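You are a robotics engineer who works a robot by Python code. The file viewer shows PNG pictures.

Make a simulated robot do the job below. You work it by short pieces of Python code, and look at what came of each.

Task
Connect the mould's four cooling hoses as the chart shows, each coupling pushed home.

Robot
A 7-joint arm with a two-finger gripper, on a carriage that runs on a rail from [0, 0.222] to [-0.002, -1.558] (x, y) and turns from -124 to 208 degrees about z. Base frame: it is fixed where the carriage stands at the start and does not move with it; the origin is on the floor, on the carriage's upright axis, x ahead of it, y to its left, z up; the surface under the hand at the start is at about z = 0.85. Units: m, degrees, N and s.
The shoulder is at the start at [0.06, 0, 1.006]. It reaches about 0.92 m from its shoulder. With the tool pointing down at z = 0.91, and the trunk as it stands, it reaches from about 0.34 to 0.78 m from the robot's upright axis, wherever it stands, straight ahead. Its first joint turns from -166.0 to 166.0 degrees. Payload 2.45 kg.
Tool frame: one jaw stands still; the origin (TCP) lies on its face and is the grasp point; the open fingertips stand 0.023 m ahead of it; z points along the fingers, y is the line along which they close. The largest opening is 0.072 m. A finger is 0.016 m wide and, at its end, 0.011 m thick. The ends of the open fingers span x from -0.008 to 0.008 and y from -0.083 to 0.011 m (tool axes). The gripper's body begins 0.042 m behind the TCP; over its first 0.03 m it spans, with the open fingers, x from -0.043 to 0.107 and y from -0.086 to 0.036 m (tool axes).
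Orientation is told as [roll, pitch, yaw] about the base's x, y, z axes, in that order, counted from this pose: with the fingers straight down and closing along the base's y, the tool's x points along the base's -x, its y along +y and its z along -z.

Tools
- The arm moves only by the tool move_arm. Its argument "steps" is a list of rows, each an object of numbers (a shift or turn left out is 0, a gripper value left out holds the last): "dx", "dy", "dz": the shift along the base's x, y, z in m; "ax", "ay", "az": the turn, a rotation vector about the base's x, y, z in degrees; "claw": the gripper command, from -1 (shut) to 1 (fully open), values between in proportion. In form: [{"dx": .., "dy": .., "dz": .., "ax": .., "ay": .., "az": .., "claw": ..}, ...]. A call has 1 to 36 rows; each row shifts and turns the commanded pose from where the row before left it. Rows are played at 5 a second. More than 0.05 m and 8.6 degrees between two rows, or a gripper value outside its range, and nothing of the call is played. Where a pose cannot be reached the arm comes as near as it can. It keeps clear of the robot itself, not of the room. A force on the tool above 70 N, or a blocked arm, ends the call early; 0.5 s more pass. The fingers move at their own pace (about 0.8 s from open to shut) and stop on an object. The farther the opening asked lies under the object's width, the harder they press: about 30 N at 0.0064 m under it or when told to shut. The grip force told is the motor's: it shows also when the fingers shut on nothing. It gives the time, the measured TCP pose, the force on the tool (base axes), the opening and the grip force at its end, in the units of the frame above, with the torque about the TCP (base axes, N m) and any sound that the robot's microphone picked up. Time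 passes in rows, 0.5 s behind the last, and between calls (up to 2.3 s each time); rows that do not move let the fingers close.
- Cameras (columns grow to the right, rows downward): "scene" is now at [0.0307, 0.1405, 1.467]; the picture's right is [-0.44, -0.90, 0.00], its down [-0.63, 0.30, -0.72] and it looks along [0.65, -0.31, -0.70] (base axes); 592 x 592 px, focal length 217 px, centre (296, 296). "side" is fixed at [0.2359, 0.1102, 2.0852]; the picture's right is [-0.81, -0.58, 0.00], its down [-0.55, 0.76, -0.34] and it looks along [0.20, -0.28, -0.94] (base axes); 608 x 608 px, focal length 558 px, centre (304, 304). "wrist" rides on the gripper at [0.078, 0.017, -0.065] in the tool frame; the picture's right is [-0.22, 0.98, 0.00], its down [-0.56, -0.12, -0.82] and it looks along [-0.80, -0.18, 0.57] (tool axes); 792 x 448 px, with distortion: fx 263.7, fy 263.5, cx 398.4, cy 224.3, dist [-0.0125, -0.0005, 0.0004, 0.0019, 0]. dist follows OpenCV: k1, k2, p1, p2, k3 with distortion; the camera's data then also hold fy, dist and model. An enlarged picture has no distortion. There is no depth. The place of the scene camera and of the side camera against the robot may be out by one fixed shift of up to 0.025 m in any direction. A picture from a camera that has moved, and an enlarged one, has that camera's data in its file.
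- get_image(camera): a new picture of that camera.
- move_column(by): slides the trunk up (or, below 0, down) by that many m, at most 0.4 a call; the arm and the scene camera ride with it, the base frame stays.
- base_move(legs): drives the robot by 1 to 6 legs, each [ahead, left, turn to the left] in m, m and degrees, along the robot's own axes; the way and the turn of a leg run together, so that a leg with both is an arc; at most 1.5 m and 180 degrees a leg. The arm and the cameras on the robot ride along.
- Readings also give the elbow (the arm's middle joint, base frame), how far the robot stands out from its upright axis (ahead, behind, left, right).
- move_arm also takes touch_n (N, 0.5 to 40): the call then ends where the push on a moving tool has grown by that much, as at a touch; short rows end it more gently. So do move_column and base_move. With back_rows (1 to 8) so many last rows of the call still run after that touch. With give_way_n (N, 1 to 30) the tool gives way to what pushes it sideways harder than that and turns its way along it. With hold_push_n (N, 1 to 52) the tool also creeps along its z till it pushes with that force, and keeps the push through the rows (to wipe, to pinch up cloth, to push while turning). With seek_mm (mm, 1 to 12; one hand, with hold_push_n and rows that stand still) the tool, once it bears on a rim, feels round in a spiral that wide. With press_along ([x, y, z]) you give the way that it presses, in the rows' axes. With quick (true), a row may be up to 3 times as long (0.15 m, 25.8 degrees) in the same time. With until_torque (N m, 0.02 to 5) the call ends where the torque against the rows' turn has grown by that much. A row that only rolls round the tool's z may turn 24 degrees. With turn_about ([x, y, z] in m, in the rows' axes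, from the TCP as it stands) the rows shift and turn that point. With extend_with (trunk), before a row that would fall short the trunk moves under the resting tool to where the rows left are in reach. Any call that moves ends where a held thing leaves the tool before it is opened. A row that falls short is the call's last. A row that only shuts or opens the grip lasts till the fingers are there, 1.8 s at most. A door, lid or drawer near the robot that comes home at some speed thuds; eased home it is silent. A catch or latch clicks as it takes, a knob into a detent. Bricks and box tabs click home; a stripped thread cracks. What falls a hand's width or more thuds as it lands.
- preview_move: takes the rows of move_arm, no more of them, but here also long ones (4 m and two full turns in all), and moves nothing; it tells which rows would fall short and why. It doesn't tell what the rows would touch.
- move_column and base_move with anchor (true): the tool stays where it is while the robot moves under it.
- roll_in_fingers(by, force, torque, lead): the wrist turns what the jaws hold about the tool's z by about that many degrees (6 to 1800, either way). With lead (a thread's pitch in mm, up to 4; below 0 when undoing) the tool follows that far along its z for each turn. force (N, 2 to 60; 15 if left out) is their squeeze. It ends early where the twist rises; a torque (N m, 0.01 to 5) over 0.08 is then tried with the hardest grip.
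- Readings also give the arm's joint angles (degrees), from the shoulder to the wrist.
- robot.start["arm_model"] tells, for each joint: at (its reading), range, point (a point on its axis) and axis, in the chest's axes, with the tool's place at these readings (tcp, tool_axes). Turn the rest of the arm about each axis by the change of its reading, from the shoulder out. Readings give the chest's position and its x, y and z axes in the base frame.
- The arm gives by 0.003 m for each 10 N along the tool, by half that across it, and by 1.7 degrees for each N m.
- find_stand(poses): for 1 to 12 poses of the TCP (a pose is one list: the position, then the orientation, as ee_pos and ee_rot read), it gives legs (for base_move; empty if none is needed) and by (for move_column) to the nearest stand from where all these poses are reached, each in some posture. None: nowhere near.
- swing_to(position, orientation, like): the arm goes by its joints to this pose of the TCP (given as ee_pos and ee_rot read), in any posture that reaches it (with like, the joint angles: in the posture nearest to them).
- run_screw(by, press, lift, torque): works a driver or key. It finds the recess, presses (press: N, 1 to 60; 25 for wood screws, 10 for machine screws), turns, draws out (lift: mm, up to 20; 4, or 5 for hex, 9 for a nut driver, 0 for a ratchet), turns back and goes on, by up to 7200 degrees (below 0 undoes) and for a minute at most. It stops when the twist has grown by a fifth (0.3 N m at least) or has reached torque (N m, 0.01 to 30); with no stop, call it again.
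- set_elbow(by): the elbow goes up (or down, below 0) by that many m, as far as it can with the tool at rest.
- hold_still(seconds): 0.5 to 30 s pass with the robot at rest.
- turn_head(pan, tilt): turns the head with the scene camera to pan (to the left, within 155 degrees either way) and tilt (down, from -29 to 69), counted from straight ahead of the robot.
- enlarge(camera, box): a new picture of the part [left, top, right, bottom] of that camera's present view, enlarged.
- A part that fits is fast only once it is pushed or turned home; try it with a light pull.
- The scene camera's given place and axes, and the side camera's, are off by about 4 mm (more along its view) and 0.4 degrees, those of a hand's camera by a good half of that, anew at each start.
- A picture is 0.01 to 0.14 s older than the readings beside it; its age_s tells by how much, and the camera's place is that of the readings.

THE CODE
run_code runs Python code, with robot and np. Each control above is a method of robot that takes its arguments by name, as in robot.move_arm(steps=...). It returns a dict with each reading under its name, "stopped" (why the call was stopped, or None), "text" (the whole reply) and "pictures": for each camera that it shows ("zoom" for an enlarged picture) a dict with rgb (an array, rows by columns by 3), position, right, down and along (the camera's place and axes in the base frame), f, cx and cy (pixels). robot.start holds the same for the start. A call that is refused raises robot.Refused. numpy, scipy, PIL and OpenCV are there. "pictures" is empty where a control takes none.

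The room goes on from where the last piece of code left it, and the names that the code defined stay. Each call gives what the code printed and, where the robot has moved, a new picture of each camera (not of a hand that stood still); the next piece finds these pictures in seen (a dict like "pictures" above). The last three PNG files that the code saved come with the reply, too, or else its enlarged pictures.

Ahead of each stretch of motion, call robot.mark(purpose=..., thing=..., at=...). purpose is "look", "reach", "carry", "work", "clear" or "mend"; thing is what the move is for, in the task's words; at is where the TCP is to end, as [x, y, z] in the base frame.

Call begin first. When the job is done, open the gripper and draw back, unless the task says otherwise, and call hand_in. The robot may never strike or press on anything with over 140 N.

Request:
begin()

```text
The code runs in /workdir/runs/start0.
time_s: 0.0
ee_pos: [0.2513, -0.3639, 1.2413]
ee_rot: [0.1, 0.1, 0.0]
wrist_force: [0.6, -0.4, 0.3]
moment: [0.02, 0.02, 0.0]
opening: 0.0721
gripper_force: 0.0
joint angles: [62.3, 6.6, 0.0, 87.0, -32.8, 104.5, -95.1]
elbow: [0.1007, -0.0753, 1.4048]
trunk travel left (down, up): [-0.489, 0.101]
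robot x, y, heading: [-0.0011, -0.003, 0.4]
stands out: [0.312, 0.228, 0.432, 1.768]
chest position: [0.0007, -0.0007, 1.0066]
chest axes: [[1.0, 0.0, 0.0], [0.0, 1.0, 0.0], [0.0, 0.0, 1.0]]
head pan, tilt: [-25.9, 44.1]
at 0 s; pictures: scene, wrist, side
```

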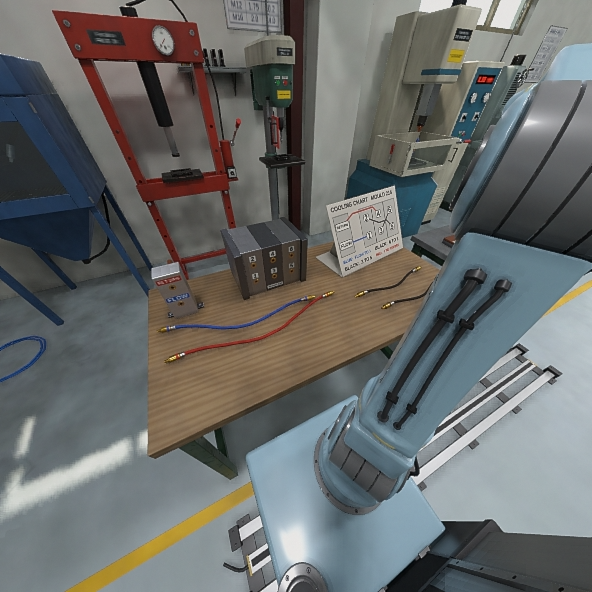

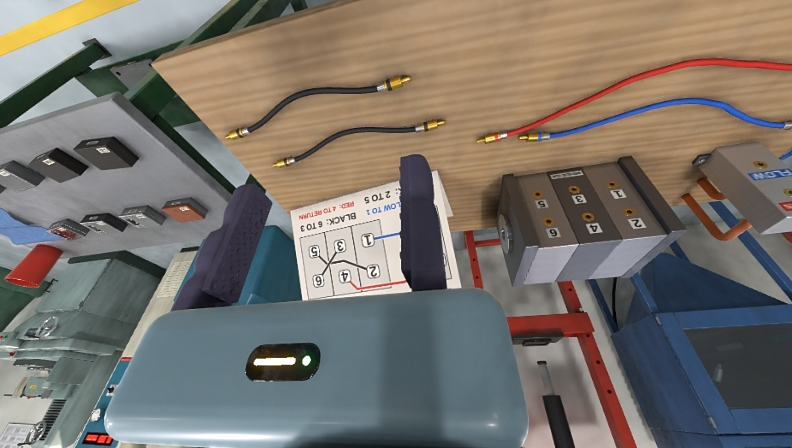

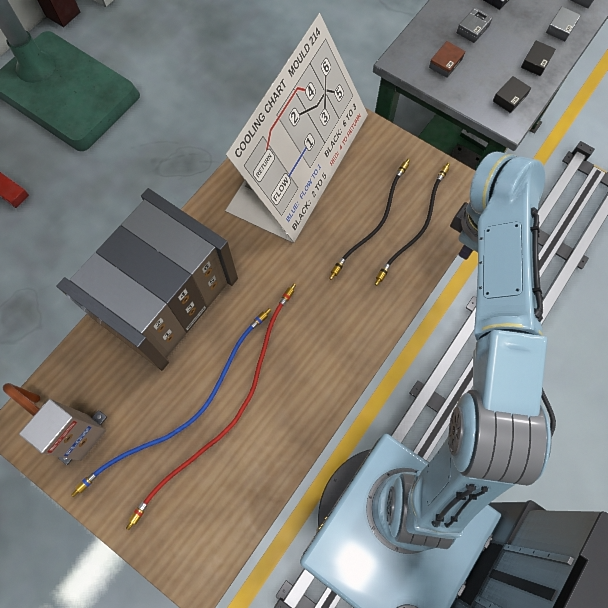

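```python
import numpy as np, cv2
from PIL import Image
print(robot.start.keys())
for k,v in robot.start['pictures'].items():
    print(k,{a:(b if a!='rgb' else b.shape) for a,b in v.items()})
print(robot.start['arm_model'])
r=robot.enlarge(camera='side',box=[220,10,380,250])
r=robot.enlarge(camera='scene',box=[210,205,320,315])
r=robot.enlarge(camera='scene',box=[135,250,225,340])
```

```text
dict_keys(['stopped', 'text', 'time_s', 'ee_pos', 'ee_rot', 'wrist_force', 'moment', 'opening', 'gripper_force', 'joint angles', 'elbow', 'trunk travel left (down, up)', 'robot x, y, heading', 'stands out', 'chest position', 'chest axes', 'head pan, tilt', 'pictures', 'arm_model'])
scene {'position': array([0.0307, 0.1405, 1.467 ]), 'right': array([-0.4372, -0.8994,  0.    ]), 'down': array([-0.6262,  0.3044, -0.7178]), 'along': array([ 0.6455, -0.3138, -0.6963]), 'f': 216.9, 'cx': 296.0, 'cy': 296.0, 'age_s': 0.093, 'rgb': (592, 592, 3)}
wrist {'position': array([ 0.1732, -0.3473,  1.3054]), 'right': array([ 2.184e-01,  9.759e-01, -8.000e-04]), 'down': array([ 0.56  , -0.1247,  0.819 ]), 'along': array([ 0.7991, -0.1794, -0.5738]), 'f': 263.7, 'cx': 398.4, 'cy': 224.3, 'fy': 263.5, 'dist': array([-0.0125, -0.0005,  0.0004,  0.0019,  0.    ]), 'model': 'radial', 'age_s': 0.105, 'rgb': (448, 792, 3)}
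side {'position': array([0.2359, 0.1102, 2.0852]), 'right': array([-0.8119, -0.5838,  0.    ]), 'down': array([-0.5485,  0.7629, -0.3424]), 'along': array([ 0.1999, -0.278 , -0.9396]), 'f': 558.3, 'cx': 304.0, 'cy': 304.0, 'age_s': 0.098, 'rgb': (608, 608, 3)}
{'at': [62.25, 6.62, 0.02, 86.98, -32.83, 104.45, -95.06], 'range': [[-164.0, 164.0], [-84.0, 118.0], [-147.0, 147.0], [2.0, 147.0], [-164.0, 164.0], [-164.0, 164.0], [-172.0, 172.0]], 'point': [[0.06, 0.0, -0.1684], [0.06, 0.0, 0.0], [0.0665, -0.0124, 0.1209], [0.0995, -0.075, 0.3988], [0.1488, -0.1688, 0.4305], [0.2513, -0.3634, 0.4166], [0.2513, -0.3634, 0.3466]], 'axis': [[0.0, 0.0, -1.0], [0.885, 0.4655, 0.0], [0.0537, -0.102, 0.9933], [0.8849, 0.4658, 0.0], [0.4649, -0.8831, -0.0627], [0.8627, -0.0767, -0.4998], [0.0004, -0.0001, -1.0]], 'slides': [False, False, False, False, False, False, False], 'tcp': [0.2514, -0.3634, 0.235], 'tool_axes': [[-1.0, 0.0003, -0.0004], [0.0003, 1.0, -0.0001], [0.0004, -0.0001, -1.0]]}
at 0 s; pictures: 002_zoom.png, 003_zoom.png, 004_zoom.png
```

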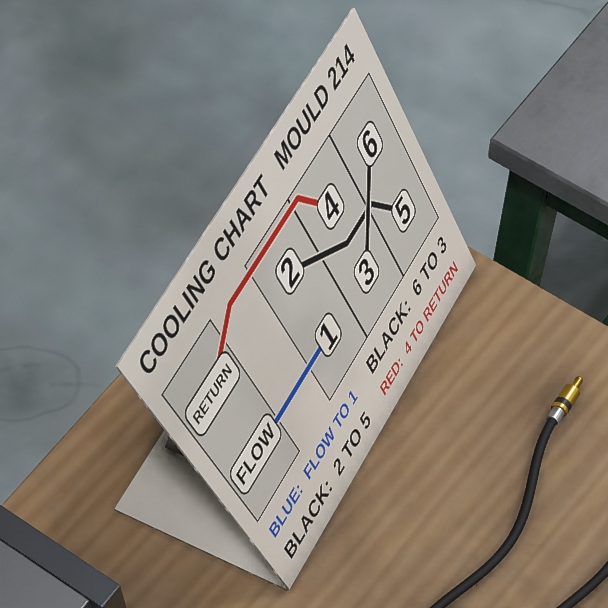

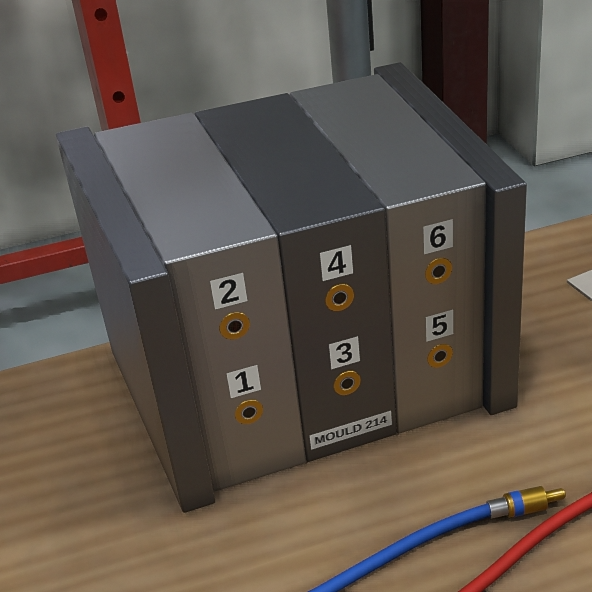

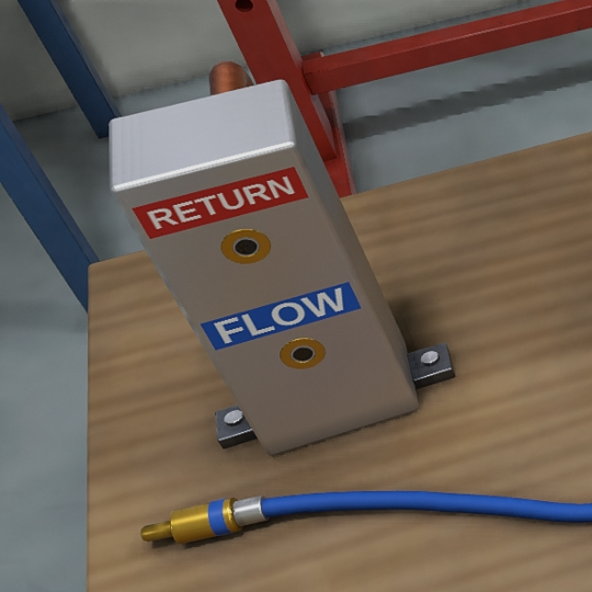

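```python
Z={}
def zoom(name,cam,box):
    r=robot.enlarge(camera=cam,box=box)
    p=r['pictures']['zoom']
    Z[name]=p
    Image.fromarray(p['rgb']).save(f'{name}.png')
    return p
p=zoom('s_mould','side',[130,250,240,360])
print({a:(b if a!='rgb' else b.shape) for a,b in p.items()})
p=zoom('s_man','side',[20,385,130,495])
p=zoom('s_black','side',[320,150,460,290])
import os; print(os.getcwd(), os.listdir('.'))
```

```text
{'position': array([0.2359, 0.1102, 2.0852]), 'right': array([-0.8119, -0.5838,  0.    ]), 'down': array([-0.5485,  0.7629, -0.3424]), 'along': array([ 0.1999, -0.278 , -0.9396]), 'f': 3086.0, 'cx': 961.7, 'cy': 298.5, 'age_s': 0.098, 'rgb': (608, 608, 3)}
/workdir/runs/start0 ['now.json', '.link', 's_black.png', 's_man.png', '.new', '.mark', '.shown', 's_mould.png', 'printed.txt', 'pics']
at 0 s; pictures: s_mould.png, s_man.png, s_black.png
```

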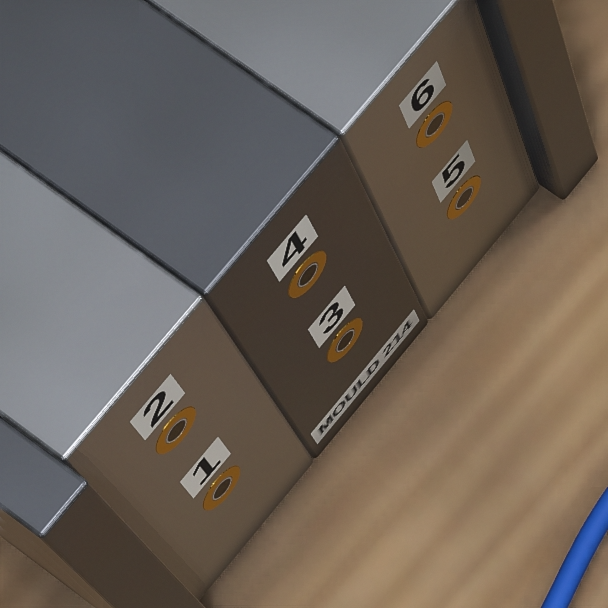

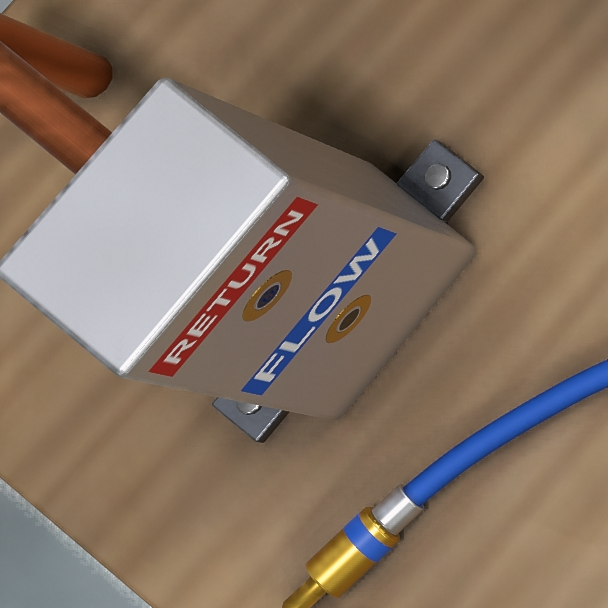

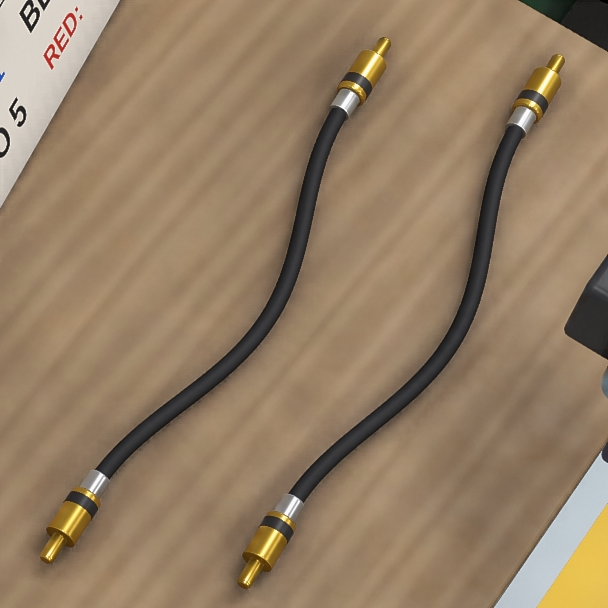

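```python
p=zoom('c_mould','scene',[230,225,310,305])
p=zoom('w_mould','wrist',[510,155,670,265])
print({a:(b if a!='rgb' else b.shape) for a,b in p.items()})
p=zoom('c_man','scene',[140,255,220,335])
```

```text
{'position': array([ 0.1732, -0.3473,  1.3054]), 'right': array([ 2.184e-01,  9.759e-01, -8.000e-04]), 'down': array([ 0.56  , -0.1247,  0.819 ]), 'along': array([ 0.7991, -0.1794, -0.5738]), 'f': 1058.6, 'cx': -378.5, 'cy': 282.1, 'age_s': 0.105, 'rgb': (447, 792, 3)}
at 0 s; pictures: c_mould.png, w_mould.png, c_man.png
```

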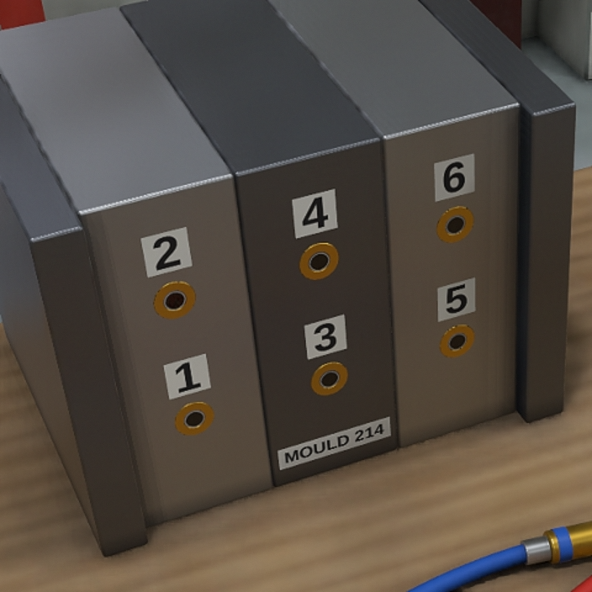

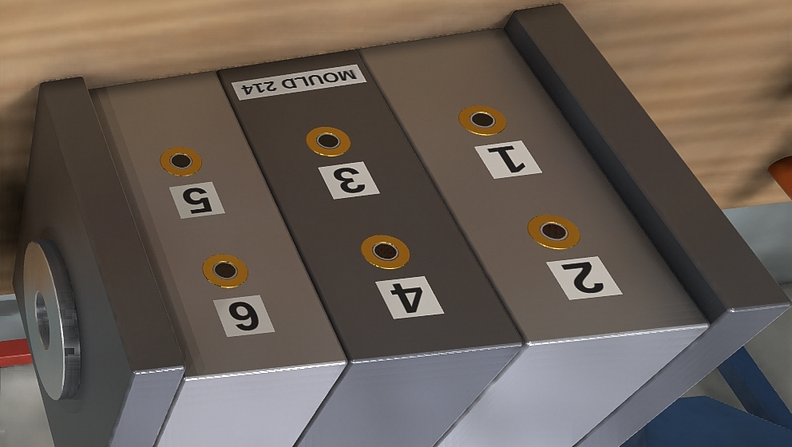

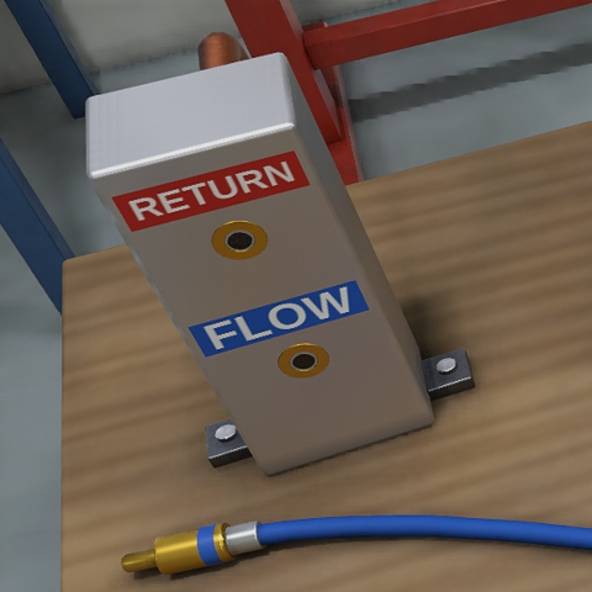

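```python
p=zoom('w_man','wrist',[680,125,792,235])
p=zoom('w_rb','wrist',[450,100,570,170])
p=zoom('w_black','wrist',[205,55,465,195])
```

```text
at 0 s; pictures: w_man.png, w_rb.png, w_black.png
```

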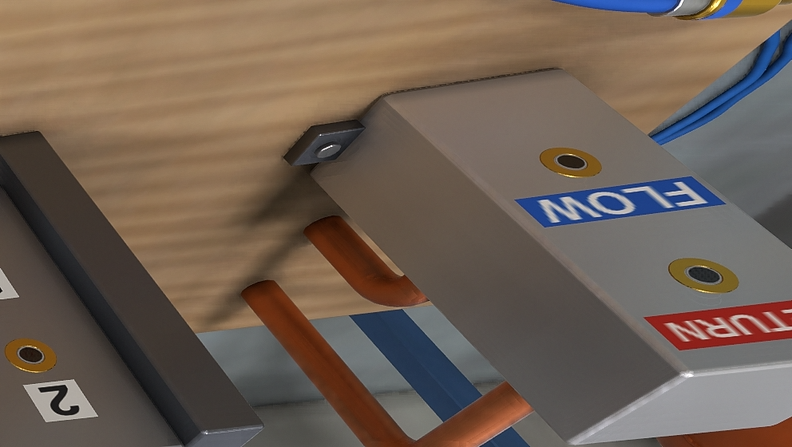

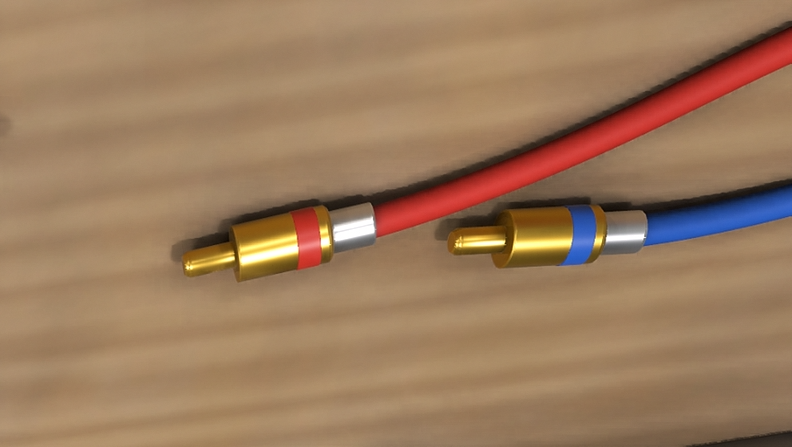

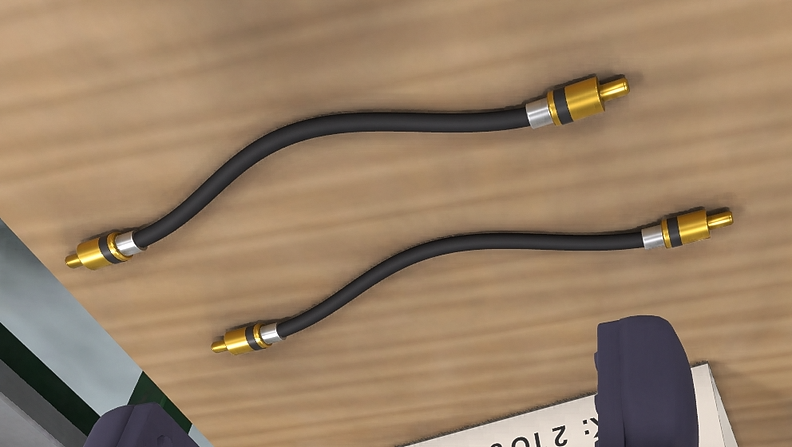

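```python
p=zoom('s_rb','side',[220,260,322,362])
p=zoom('s_rb2','side',[60,445,162,547])
p=zoom('c_black','scene',[340,240,440,340])
```

```text
at 0 s; pictures: s_rb.png, s_rb2.png, c_black.png
```

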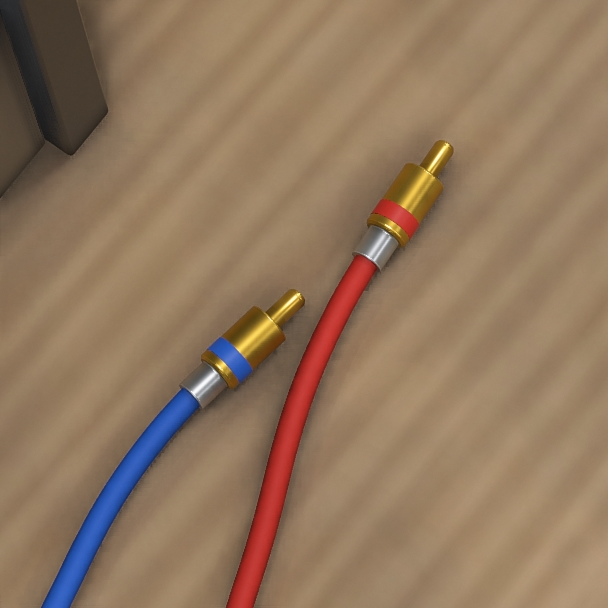

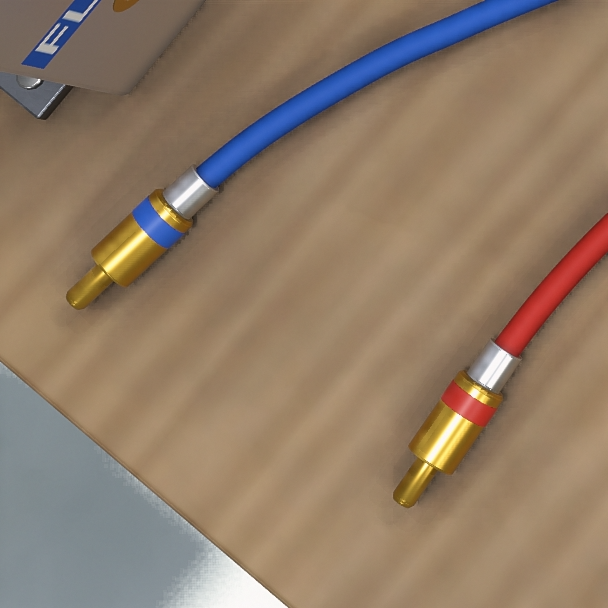

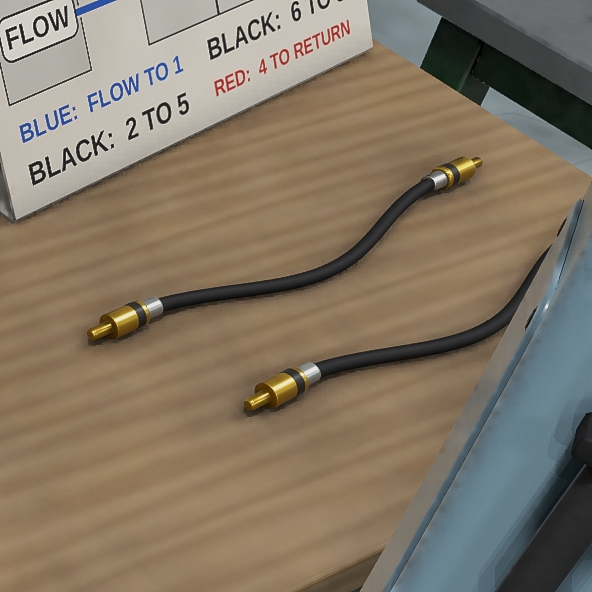

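```python
from scipy.optimize import least_squares
from scipy.spatial.transform import Rotation as Rot
def ray(p,u,v):
    if 'dist' in p and p.get('dist') is not None:
        K=np.array([[p['f'],0,p['cx']],[0,p.get('fy',p['f']),p['cy']],[0,0,1]])
        x,y=cv2.undistortPoints(np.array([[[u,v]]],float),K,np.array(p['dist']))[0,0]
    else:
        x=(u-p['cx'])/p['f']; y=(v-p['cy'])/p['f']
    d=p['along']+x*p['right']+y*p['down']
    return np.array(p['position']),d/np.linalg.norm(d)
def tri(rays):
    A=np.zeros((3,3));b=np.zeros(3)
    for o,d in rays:
        M=np.eye(3)-np.outer(d,d);A+=M;b+=M@o
    X=np.linalg.solve(A,b)
    return X,[np.linalg.norm(np.cross(X-o,d)) for o,d in rays]
def ring_center(p,u,v,rad=28):
    img=p['rgb'].astype(float)
    x0,y0=int(u-rad),int(v-rad)
    x0=max(x0,0);y0=max(y0,0)
    sub=p['rgb'][y0:int(v+rad),x0:int(u+rad)]
    hsv=cv2.cvtColor(np.ascontiguousarray(sub),cv2.COLOR_RGB2HSV)
    m=((hsv[...,1]>150)&(hsv[...,0]>12)&(hsv[...,0]<32)&(hsv[...,2]>70)).astype(np.uint8)
    m=cv2.morphologyEx(m,cv2.MORPH_CLOSE,np.ones((3,3),np.uint8))
    cs,_=cv2.findContours(m,cv2.RETR_EXTERNAL,cv2.CHAIN_APPROX_NONE)
    c=max(cs,key=cv2.contourArea)
    h=cv2.convexHull(c)
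    mm=np.zeros_like(m);cv2.fillPoly(mm,[h],1)
    ys,xs=np.nonzero(mm)
    e=cv2.fitEllipse(c)
    return np.array([xs.mean()+x0,ys.mean()+y0]),e
obs={
'1':{'s_mould':(221,488),'c_mould':(194,418),'w_mould':(482,120)},
'2':{'s_mould':(176,430),'c_mould':(175,300),'w_mould':(553,232)},
'3':{'s_mould':(345,340),'c_mould':(329,379),'w_mould':(328,141)},
'4':{'s_mould':(308,274),'c_mould':(319,261),'w_mould':(385,252)},
'5':{'s_mould':(464,197),'c_mould':(457,342),'w_mould':(181,161)},
'6':{'s_mould':(434,124),'c_mould':(455,225),'w_mould':(225,271)},
'F':{'s_man':(348,318),'c_man':(303,361),'w_man':(570,162)},
'R':{'s_man':(267,295),'c_man':(239,241),'w_man':(703,276)},
}
for k,o in obs.items():
    for n,(u,v) in list(o.items()):
        c,e=ring_center(Z[n],u,v,40 if n=='w_man' else 32)
        print(k,n,(u,v),c.round(1),np.round(e[1],1))
        o[n]=tuple(c)
for k,o in obs.items():
    X,e=tri([ray(Z[n],*uv) for n,uv in o.items()])
    print(k,X.round(4),np.round(e,4))
```

```text
1 s_mould (221, 488) [220.9 487.7] [18.2 53.6]
1 c_mould (194, 418) [193.9 418.4] [29.5 40.2]
1 w_mould (482, 120) [481.8 120. ] [27.5 47.8]
2 s_mould (176, 430) [175.2 429.8] [20.9 56.8]
2 c_mould (175, 300) [174.1 300. ] [34.  42.6]
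2 w_mould (553, 232) [553.1 231.6] [31.3 53.2]
3 s_mould (345, 340) [344.4 339.7] [19.1 52. ]
3 c_mould (329, 379) [328.8 378.5] [29.2 38.6]
3 w_mould (328, 141) [327.6 140.9] [28.8 45.3]
4 s_mould (308, 274) [306.9 273.9] [21.1 55.5]
4 c_mould (319, 261) [318.6 260.7] [33.1 41.8]
4 w_mould (385, 252) [384.9 251.5] [32.7 49.5]
5 s_mould (464, 197) [463.4 197. ] [17.5 50.8]
5 c_mould (457, 342) [456.6 340.9] [27.2 38. ]
5 w_mould (181, 161) [180.4 161. ] [27.5 41.6]
6 s_mould (434, 124) [433.6 123.9] [19.9 54.3]
6 c_mould (455, 225) [454.6 224.4] [30.6 40.2]
6 w_mould (225, 271) [224.5 270.4] [31.4 45.4]
F s_man (348, 318) [348.1 318.4] [18.7 61.1]
F c_man (303, 361) [303.1 360.5] [32.1 50.3]
F w_man (570, 162) [570.1 161.9] [25.8 62.2]
R s_man (267, 295) [266.7 295.3] [20.7 65.6]
R c_man (239, 241) [239.1 240.1] [36.9 54.9]
R w_man (703, 276) [702.8 275.1] [28.9 70.1]
1 [6.704e-01 6.000e-04 9.220e-01] [0.0027 0.0038 0.0062]
2 [6.708e-01 6.000e-04 9.964e-01] [0.0026 0.0045 0.0069]
3 [ 0.6693 -0.0743  0.9232] [0.0034 0.0036 0.0067]
4 [ 0.6696 -0.0743  0.9976] [0.0034 0.0044 0.0075]
5 [ 0.6683 -0.1489  0.9244] [0.0042 0.0034 0.0072]
6 [ 0.6687 -0.1489  0.9984] [0.0041 0.0042 0.008 ]
F [0.674  0.2726 0.918 ] [0.0006 0.0046 0.0052]
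R [0.6742 0.2728 0.993 ] [0.0005 0.0053 0.0058]
at 0 s; pictures: none, as the robot has not moved
```

```python
S0=robot.start['pictures']
Z['side0']=S0['side'];Z['scene0']=S0['scene'];Z['wrist0']=S0['wrist']
obs2=dict(obs)
obs2.update({
'bA1tip':{'s_black':(46,560),'w_black':(731,215),'c_black':(90,335)},
'bA1fer':{'s_black':(101,474),'w_black':(643,239),'c_black':(160,304)},
'bA2tip':{'s_black':(386,39),'w_black':(212,348),'c_black':(481,161)},
'bA2fer':{'s_black':(340,110),'w_black':(278,331),'c_black':(430,183)},
'bB1tip':{'s_black':(243,586),'w_black':(628,84),'c_black':(247,405)},
'bB1fer':{'s_black':(296,498),'w_black':(528,116),'c_black':(318,370)},
'bB2tip':{'s_black':(559,56),'w_black':(66,262)},
'bB2fer':{'s_black':(517,130),'w_black':(136,240)},
'r1tip':{'s_rb':(446,143),'w_rb':(183,264)},
'r1fer':{'s_rb':(366,261),'w_rb':(374,221)},
'u1tip':{'s_rb':(301,293),'w_rb':(448,242)},
'u1fer':{'s_rb':(190,398),'w_rb':(645,229)},
'u2tip':{'s_rb2':(72,304),'c_man':(122,563)},
'u2fer':{'s_rb2':(206,178),'c_man':(258,534)},
'm_c1':{'s_mould':(65,458),'c_mould':(82,213),'w_mould':(708,323)},
'm_c2':{'s_mould':(204,294),'c_mould':(234,175),'w_mould':(524,345)},
'm_c3':{'s_mould':(341,135),'c_mould':(383,139),'w_mould':(348,362)},
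'm_c4':{'s_mould':(42,532),'c_mould':(31,240)},
'm_c5':{'s_mould':(85,484),'c_mould':(81,229)},
'm_c6':{'c_mould':(575,104),'w_mould':(134,372)},
'm_c7':{'c_mould':(533,113),'w_mould':(184,368)},
'm_b1':{'s_mould':(315,458),'c_mould':(274,486),'w_mould':(359,49)},
'm_b2':{'s_mould':(428,319),'c_mould':(398,449),'w_mould':(218,72)},
'n_c1':{'s_man':(287,180),'c_man':(295,125),'w_man':(688,374)},
'n_c2':{'s_man':(122,374),'c_man':(90,177)},
'n_bolt':{'s_man':(437,175),'c_man':(447,365),'w_man':(328,150)},
})
def camof(n): return {'s':'side','c':'scene','w':'wrist'}[n[0]] if n not in('side0','scene0','wrist0') else n[:-1]
def corr(p,dp,dr):
    R=Rot.from_rotvec(dr).as_matrix()
    q=dict(p);q['position']=np.array(p['position'])+dp
    for a in('right','down','along'): q[a]=R@p[a]
    return q
def proj(p,X):
    X=np.asarray(X,float);d=X-p['position']
    z=d@p['along'];x=d@p['right']/z;y=d@p['down']/z
    if p.get('dist') is not None:
        k1,k2,p1,p2,k3=p['dist'];r2=x*x+y*y;s=1+k1*r2+k2*r2**2+k3*r2**3
        x,y=x*s+2*p1*x*y+p2*(r2+2*x*x),y*s+p1*(r2+2*y*y)+2*p2*x*y
    return np.stack([p['cx']+p['f']*x,p['cy']+p.get('fy',p['f'])*y],-1)
keys=list(obs2)
X0=np.array([tri([ray(Z[n],*uv) for n,uv in obs2[k].items()])[0] for k in keys])
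def unpack(x):
    sh=x[:3];C={'side':(sh+x[3:6],x[6:9]),'scene':(sh+x[9:12],x[12:15]),'wrist':(x[15:18],x[18:21])}
    return C,x[21:].reshape(-1,3)
def res(x):
    C,X=unpack(x);r=[x[:3]/0.015,x[3:6]/0.003,x[6:9]/0.005,x[9:12]/0.003,x[12:15]/0.005,x[15:18]/0.0015,x[18:21]/0.003]
    for k,P in zip(keys,X):
        for n,uv in obs2[k].items():
            r.append((proj(corr(Z[n],*C[camof(n)]),P)-uv)/(0.7 if len(k)==1 else 2.0))
    D=dict(zip(keys,X))
    # level constraints
    for a,b in [('1','3'),('3','5'),('2','4'),('4','6')]: r.append([(D[a][2]-D[b][2])/0.0003])
    for a,b in [('1','2'),('3','4'),('5','6'),('F','R')]: r.append((D[a][:2]-D[b][:2])/0.0003)
    zs=np.array([D[k][2] for k in keys if k.endswith('tip') or k.endswith('fer')]); r.append((zs-zs.mean())/0.002)
    return np.concatenate(r)
s=least_squares(res,np.r_[np.zeros(21),X0.ravel()],loss='soft_l1')
C,X=unpack(s.x);D=dict(zip(keys,X))
np.set_printoptions(suppress=True,precision=4,linewidth=150)
print(s.cost,s.x[:21].reshape(-1,3))
for k in keys: print(k,D[k],[np.round(proj(corr(Z[n],*C[camof(n)]),D[k])-uv,1).tolist() for n,uv in obs2[k].items()])
```

```text
9.344727064868486 [[ 0.0065  0.0073 -0.0179]
 [ 0.0011 -0.0006 -0.0005]
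 [ 0.002   0.0023 -0.0014]
 [-0.0008  0.0009 -0.    ]
 [-0.0003 -0.0023  0.0013]
 [-0.0001 -0.0001  0.0001]
 [ 0.0015 -0.0007  0.0003]]
1 [0.6741 0.0091 0.913 ] [[0.2, -0.3], [-0.1, -0.0], [0.2, -0.1]]
2 [0.674  0.0091 0.9879] [[-0.0, -0.1], [-0.0, -0.1], [0.2, -0.1]]
3 [ 0.6739 -0.0658  0.9131] [[-0.1, -0.1], [0.2, 0.1], [0.1, -0.1]]
4 [ 0.6739 -0.0658  0.988 ] [[-0.2, 0.0], [0.1, 0.3], [-0.1, 0.0]]
5 [ 0.6737 -0.1406  0.9131] [[-0.1, -0.0], [0.2, 0.1], [0.0, -0.1]]
6 [ 0.6737 -0.1406  0.988 ] [[-0.1, -0.0], [0.1, 0.0], [0.0, -0.0]]
F [0.6747 0.279  0.9125] [[-0.0, 0.0], [0.1, 0.1], [0.0, 0.1]]
R [0.6747 0.279  0.9874] [[0.0, -0.1], [-0.0, 0.1], [0.0, 0.0]]
bA1tip [ 0.483  -0.3254  0.8576] [[-0.1, -0.1], [0.8, 0.6], [1.1, 0.3]]
bA1fer [ 0.4867 -0.3839  0.8589] [[0.5, 0.7], [-1.4, 0.5], [-1.5, 0.1]]
bA2tip [ 0.5086 -0.7119  0.8583] [[0.2, 0.1], [-0.1, -0.3], [-0.4, -0.5]]
bA2fer [ 0.5049 -0.6553  0.8582] [[-0.3, 0.1], [0.0, 0.0], [0.4, -0.1]]
bB1tip [ 0.3887 -0.3745  0.8582] [[-0.5, -0.6], [0.5, -0.3], [0.7, 0.2]]
bB1fer [ 0.3927 -0.4338  0.8595] [[0.2, 0.2], [-1.5, -0.4], [-2.3, -0.1]]
bB2tip [ 0.4204 -0.7611  0.8582] [[0.6, -0.1], [0.5, 0.1]]
bB2fer [ 0.4149 -0.7035  0.8587] [[-0.2, -0.6], [0.2, -0.8]]
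r1tip [ 0.5432 -0.2662  0.8578] [[0.3, 0.6], [-0.1, 0.6]]
r1fer [ 0.5392 -0.2079  0.8583] [[0.2, 1.4], [-0.5, 0.8]]
u1tip [ 0.5524 -0.1837  0.858 ] [[-0.0, -1.0], [0.5, -0.4]]
u1fer [ 0.5605 -0.1241  0.8589] [[0.1, 1.6], [-0.7, 0.6]]
u2tip [0.6393 0.378  0.8582] [[0.0, 0.2], [0.1, -0.3]]
u2fer [0.6303 0.3208 0.858 ] [[-0.3, 0.9], [1.0, -0.7]]
m_c1 [0.6745 0.0447 1.0466] [[1.0, 0.0], [-1.7, 0.6], [-0.5, 1.3]]
m_c2 [ 0.6749 -0.0289  1.047 ] [[-0.4, 0.1], [0.5, -0.7], [0.1, -0.9]]
m_c3 [ 0.6743 -0.1038  1.047 ] [[0.0, 0.2], [-0.1, -0.7], [-0.2, -0.4]]
m_c4 [0.6638 0.0696 1.0464] [[-0.4, 0.4], [0.8, -0.2]]
m_c5 [0.6633 0.0478 1.046 ] [[0.2, -0.2], [-0.4, 0.1]]
m_c6 [ 0.6622 -0.2019  1.0472] [[0.0, 0.2], [-0.0, 0.2]]
m_c7 [ 0.6632 -0.1791  1.0473] [[0.0, 0.3], [-0.0, 0.3]]
m_b1 [ 0.6734 -0.0284  0.8512] [[0.3, 1.3], [-0.1, -0.3], [-0.9, 1.0]]
m_b2 [ 0.6742 -0.1028  0.8506] [[0.2, 1.0], [-0.5, -2.3], [-1.0, -0.7]]
n_c1 [0.6757 0.2403 1.0362] [[1.0, -0.5], [-2.6, -0.2], [-0.3, -0.2]]
n_c2 [0.6762 0.3173 1.0352] [[0.1, -0.2], [-0.2, 0.1]]
n_bolt [0.7045 0.2267 0.8577] [[0.3, 0.2], [-0.4, -0.1], [-0.2, 0.3]]
at 0 s; pictures: none, as the robot has not moved
```

```python
def cc(p,cam): return corr(p,*C[cam])
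def onplane(p,u,v,z):
    o,d=ray(p,u,v);return o+d*(z-o[2])/d[2]
def topview(p,xr,yr,z,res=0.001,grid=0.05):
    # up = +x, left = +y
    xs=np.arange(xr[1],xr[0],-res);ys=np.arange(yr[1],yr[0],-res)
    XX,YY=np.meshgrid(xs,ys,indexing='ij')
    uv=proj(p,np.stack([XX,YY,np.full_like(XX,z)],-1)).astype(np.float32)
    im=cv2.remap(p['rgb'],uv[...,0],uv[...,1],cv2.INTER_CUBIC)
    if grid:
        for x in np.arange(np.ceil(xr[0]/grid)*grid,xr[1],grid):
            r=int(round((xr[1]-x)/res));ov=im.copy();cv2.line(ov,(0,r),(im.shape[1],r),(255,255,255),1);im=cv2.addWeighted(ov,0.3,im,0.7,0);cv2.putText(im,f'{x:.2f}',(2,r-2),0,0.4,(255,255,0),1)
        for y in np.arange(np.ceil(yr[0]/grid)*grid,yr[1],grid):
            c=int(round((yr[1]-y)/res));ov=im.copy();cv2.line(ov,(c,0),(c,im.shape[0]),(255,255,255),1);im=cv2.addWeighted(ov,0.3,im,0.7,0);cv2.putText(im,f'{y:.2f}',(c+2,12),0,0.4,(255,255,0),1)
    return im
im=topview(cc(Z['side0'],'side'),(0.15,0.95),(-0.9,0.5),0.858,0.001,0.1)
Image.fromarray(im).save('top.png')
im=topview(cc(Z['w_rb'],'wrist'),(0.51,0.59),(-0.28,-0.1),0.858,0.0002,0.01)
Image.fromarray(im).save('top2.png')
im=topview(cc(Z['s_rb2'],'side'),(0.48,0.68),(0.25,0.42),0.858,0.00025,0.01)
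Image.fromarray(im).save('top3.png')
```

```text
at 0 s; pictures: top.png, top2.png, top3.png
```

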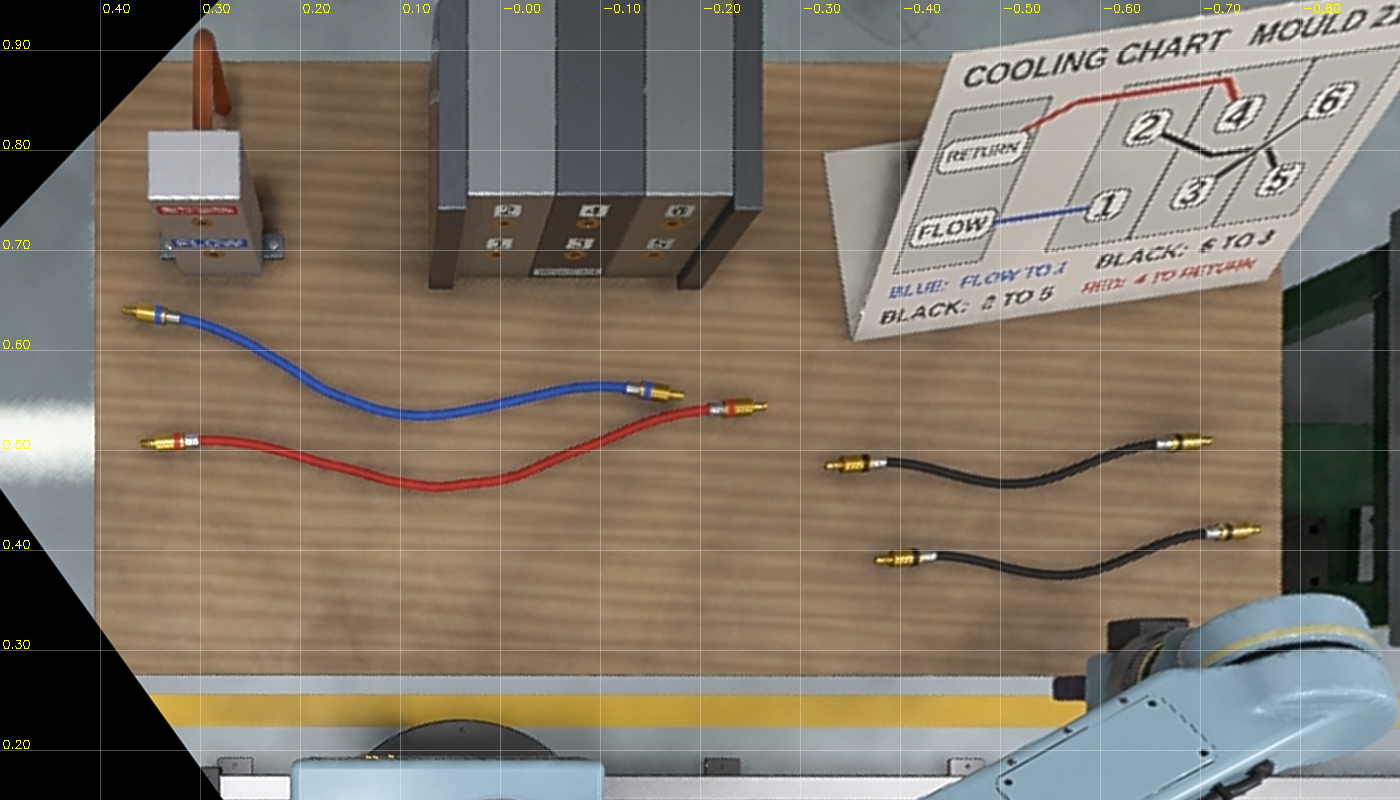

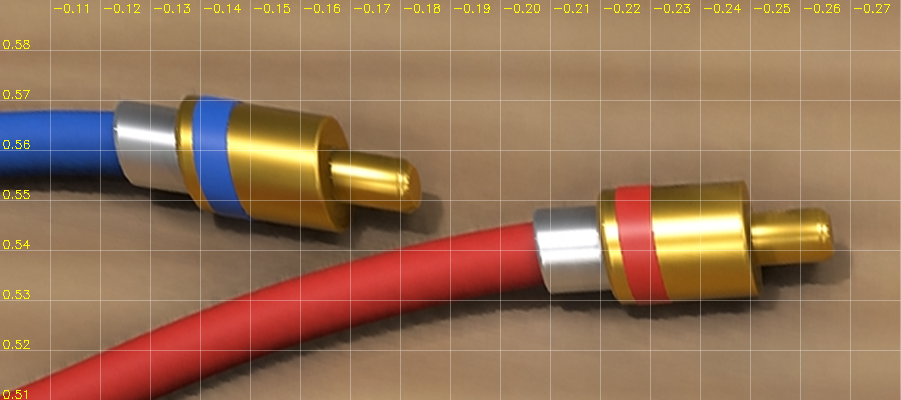

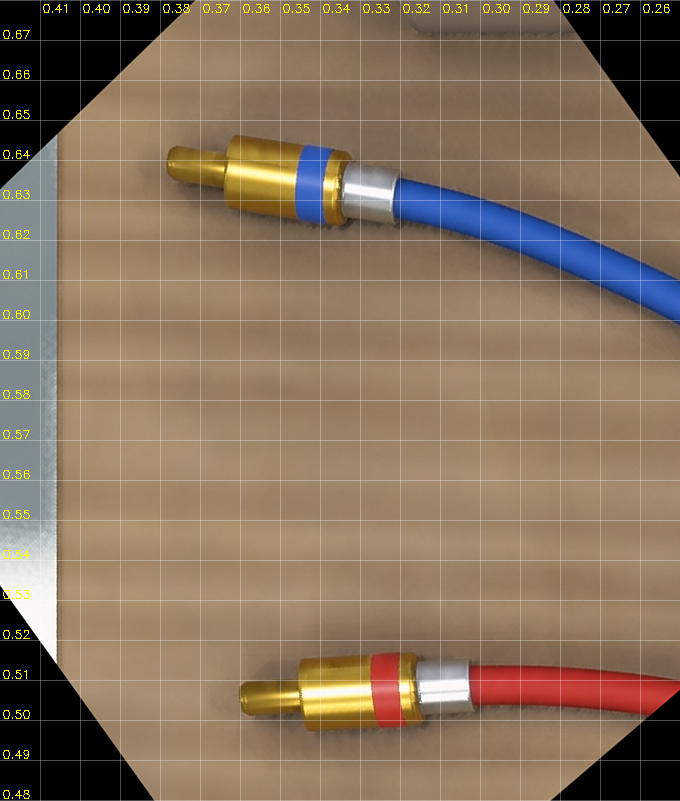

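```python
p=zoom('s_grip','side',[430,150,560,280])
p=zoom('w_fing','wrist',[150,120,530,335])
```

```text
at 0 s; pictures: s_grip.png, w_fing.png
```

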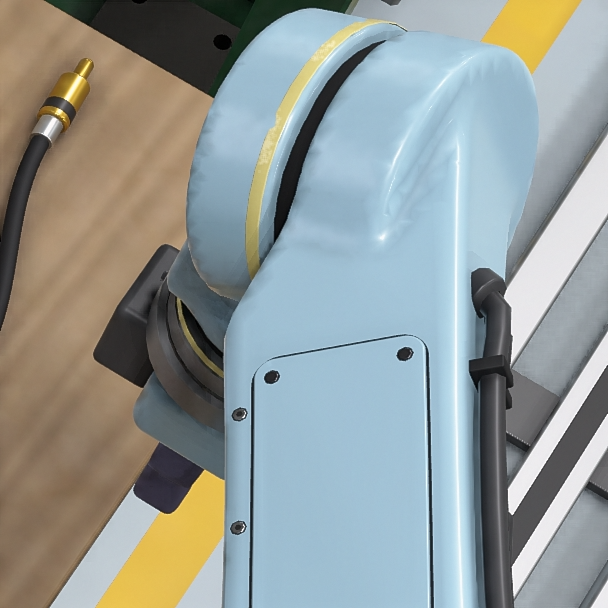

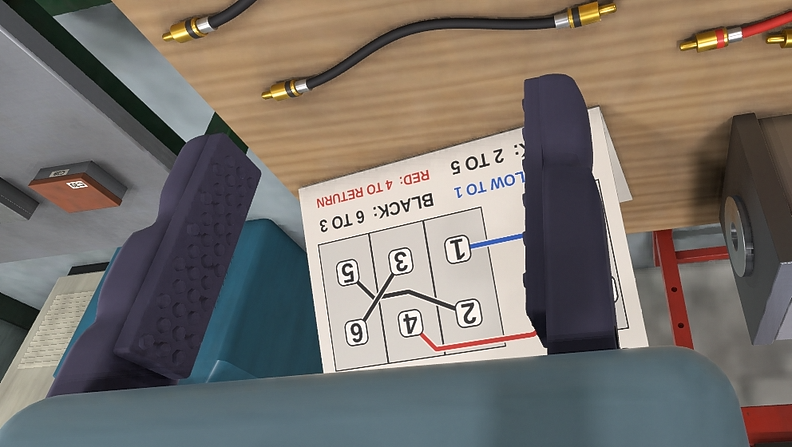

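```python
R0=np.diag([-1.,1,-1])
def rpy2R(rpy): return Rot.from_euler('xyz',rpy,degrees=True).as_matrix()@R0
def R2rpy(R): return Rot.from_matrix(R@R0.T).as_euler('xyz',degrees=True)
st=robot.start
Tp=np.array(st['ee_pos']);TR=rpy2R(st['ee_rot'])
def drawbox(im,p,Tp,TR,xr,yr,zr,col):
    import itertools
    cs=np.array(list(itertools.product(xr,yr,zr)));W=Tp+cs@TR.T;uv=proj(p,W)
    for i in range(8):
        for j in range(i):
            if bin(i^j).count('1')==1: cv2.line(im,tuple(uv[i].astype(int)),tuple(uv[j].astype(int)),col,1,cv2.LINE_AA)
p=cc(Z['s_grip'],'side');im=p['rgb'].copy()
drawbox(im,p,Tp,TR,(-.043,.107),(-.086,.036),(-.042,-.072),(255,0,0))
drawbox(im,p,Tp,TR,(-.008,.008),(0,.011),(.023,-.042),(0,255,0))
Image.fromarray(im).save('g1.png')
for nm,uv in dict(boxTL=(165,245),boxBL=(95,355),boxB=(140,388),body=(135,420)).items():
    for dz in (0.042,0.06,0.08,0.1):
        print(nm,dz,TR.T@(onplane(p,*uv,Tp[2]+dz)-Tp))
p=Z['wrist0'];im=p['rgb'].copy()
drawbox(im,p,Tp,TR,(-.008,.008),(0,.011),(.023,-.042),(0,255,0))
drawbox(im,p,Tp,TR,(-.008,.008),(-.072,-.083),(.023,-.042),(0,255,0))
Image.fromarray(im).save('g2.png')
```

```text
boxTL 0.042 [-0.0477 -0.0398 -0.0422]
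boxTL 0.06 [-0.0464 -0.0278 -0.0601]
boxTL 0.08 [-0.0449 -0.0145 -0.0801]
boxTL 0.1 [-0.0435 -0.0012 -0.1001]
boxBL 0.042 [-0.0457  0.0105 -0.0421]
boxBL 0.06 [-0.0444  0.0213 -0.06  ]
boxBL 0.08 [-0.043   0.0334 -0.08  ]
boxBL 0.1 [-0.0416  0.0454 -0.1   ]
boxB 0.042 [-0.0271  0.0124 -0.042 ]
boxB 0.06 [-0.0263  0.0232 -0.06  ]
boxB 0.08 [-0.0254  0.0352 -0.08  ]
boxB 0.1 [-0.0244  0.0472 -0.1   ]
body 0.042 [-0.0225  0.0237 -0.042 ]
body 0.06 [-0.0218  0.0342 -0.06  ]
body 0.08 [-0.0209  0.0459 -0.08  ]
body 0.1 [-0.0201  0.0576 -0.0999]
at 0 s; pictures: g1.png, g2.png
```

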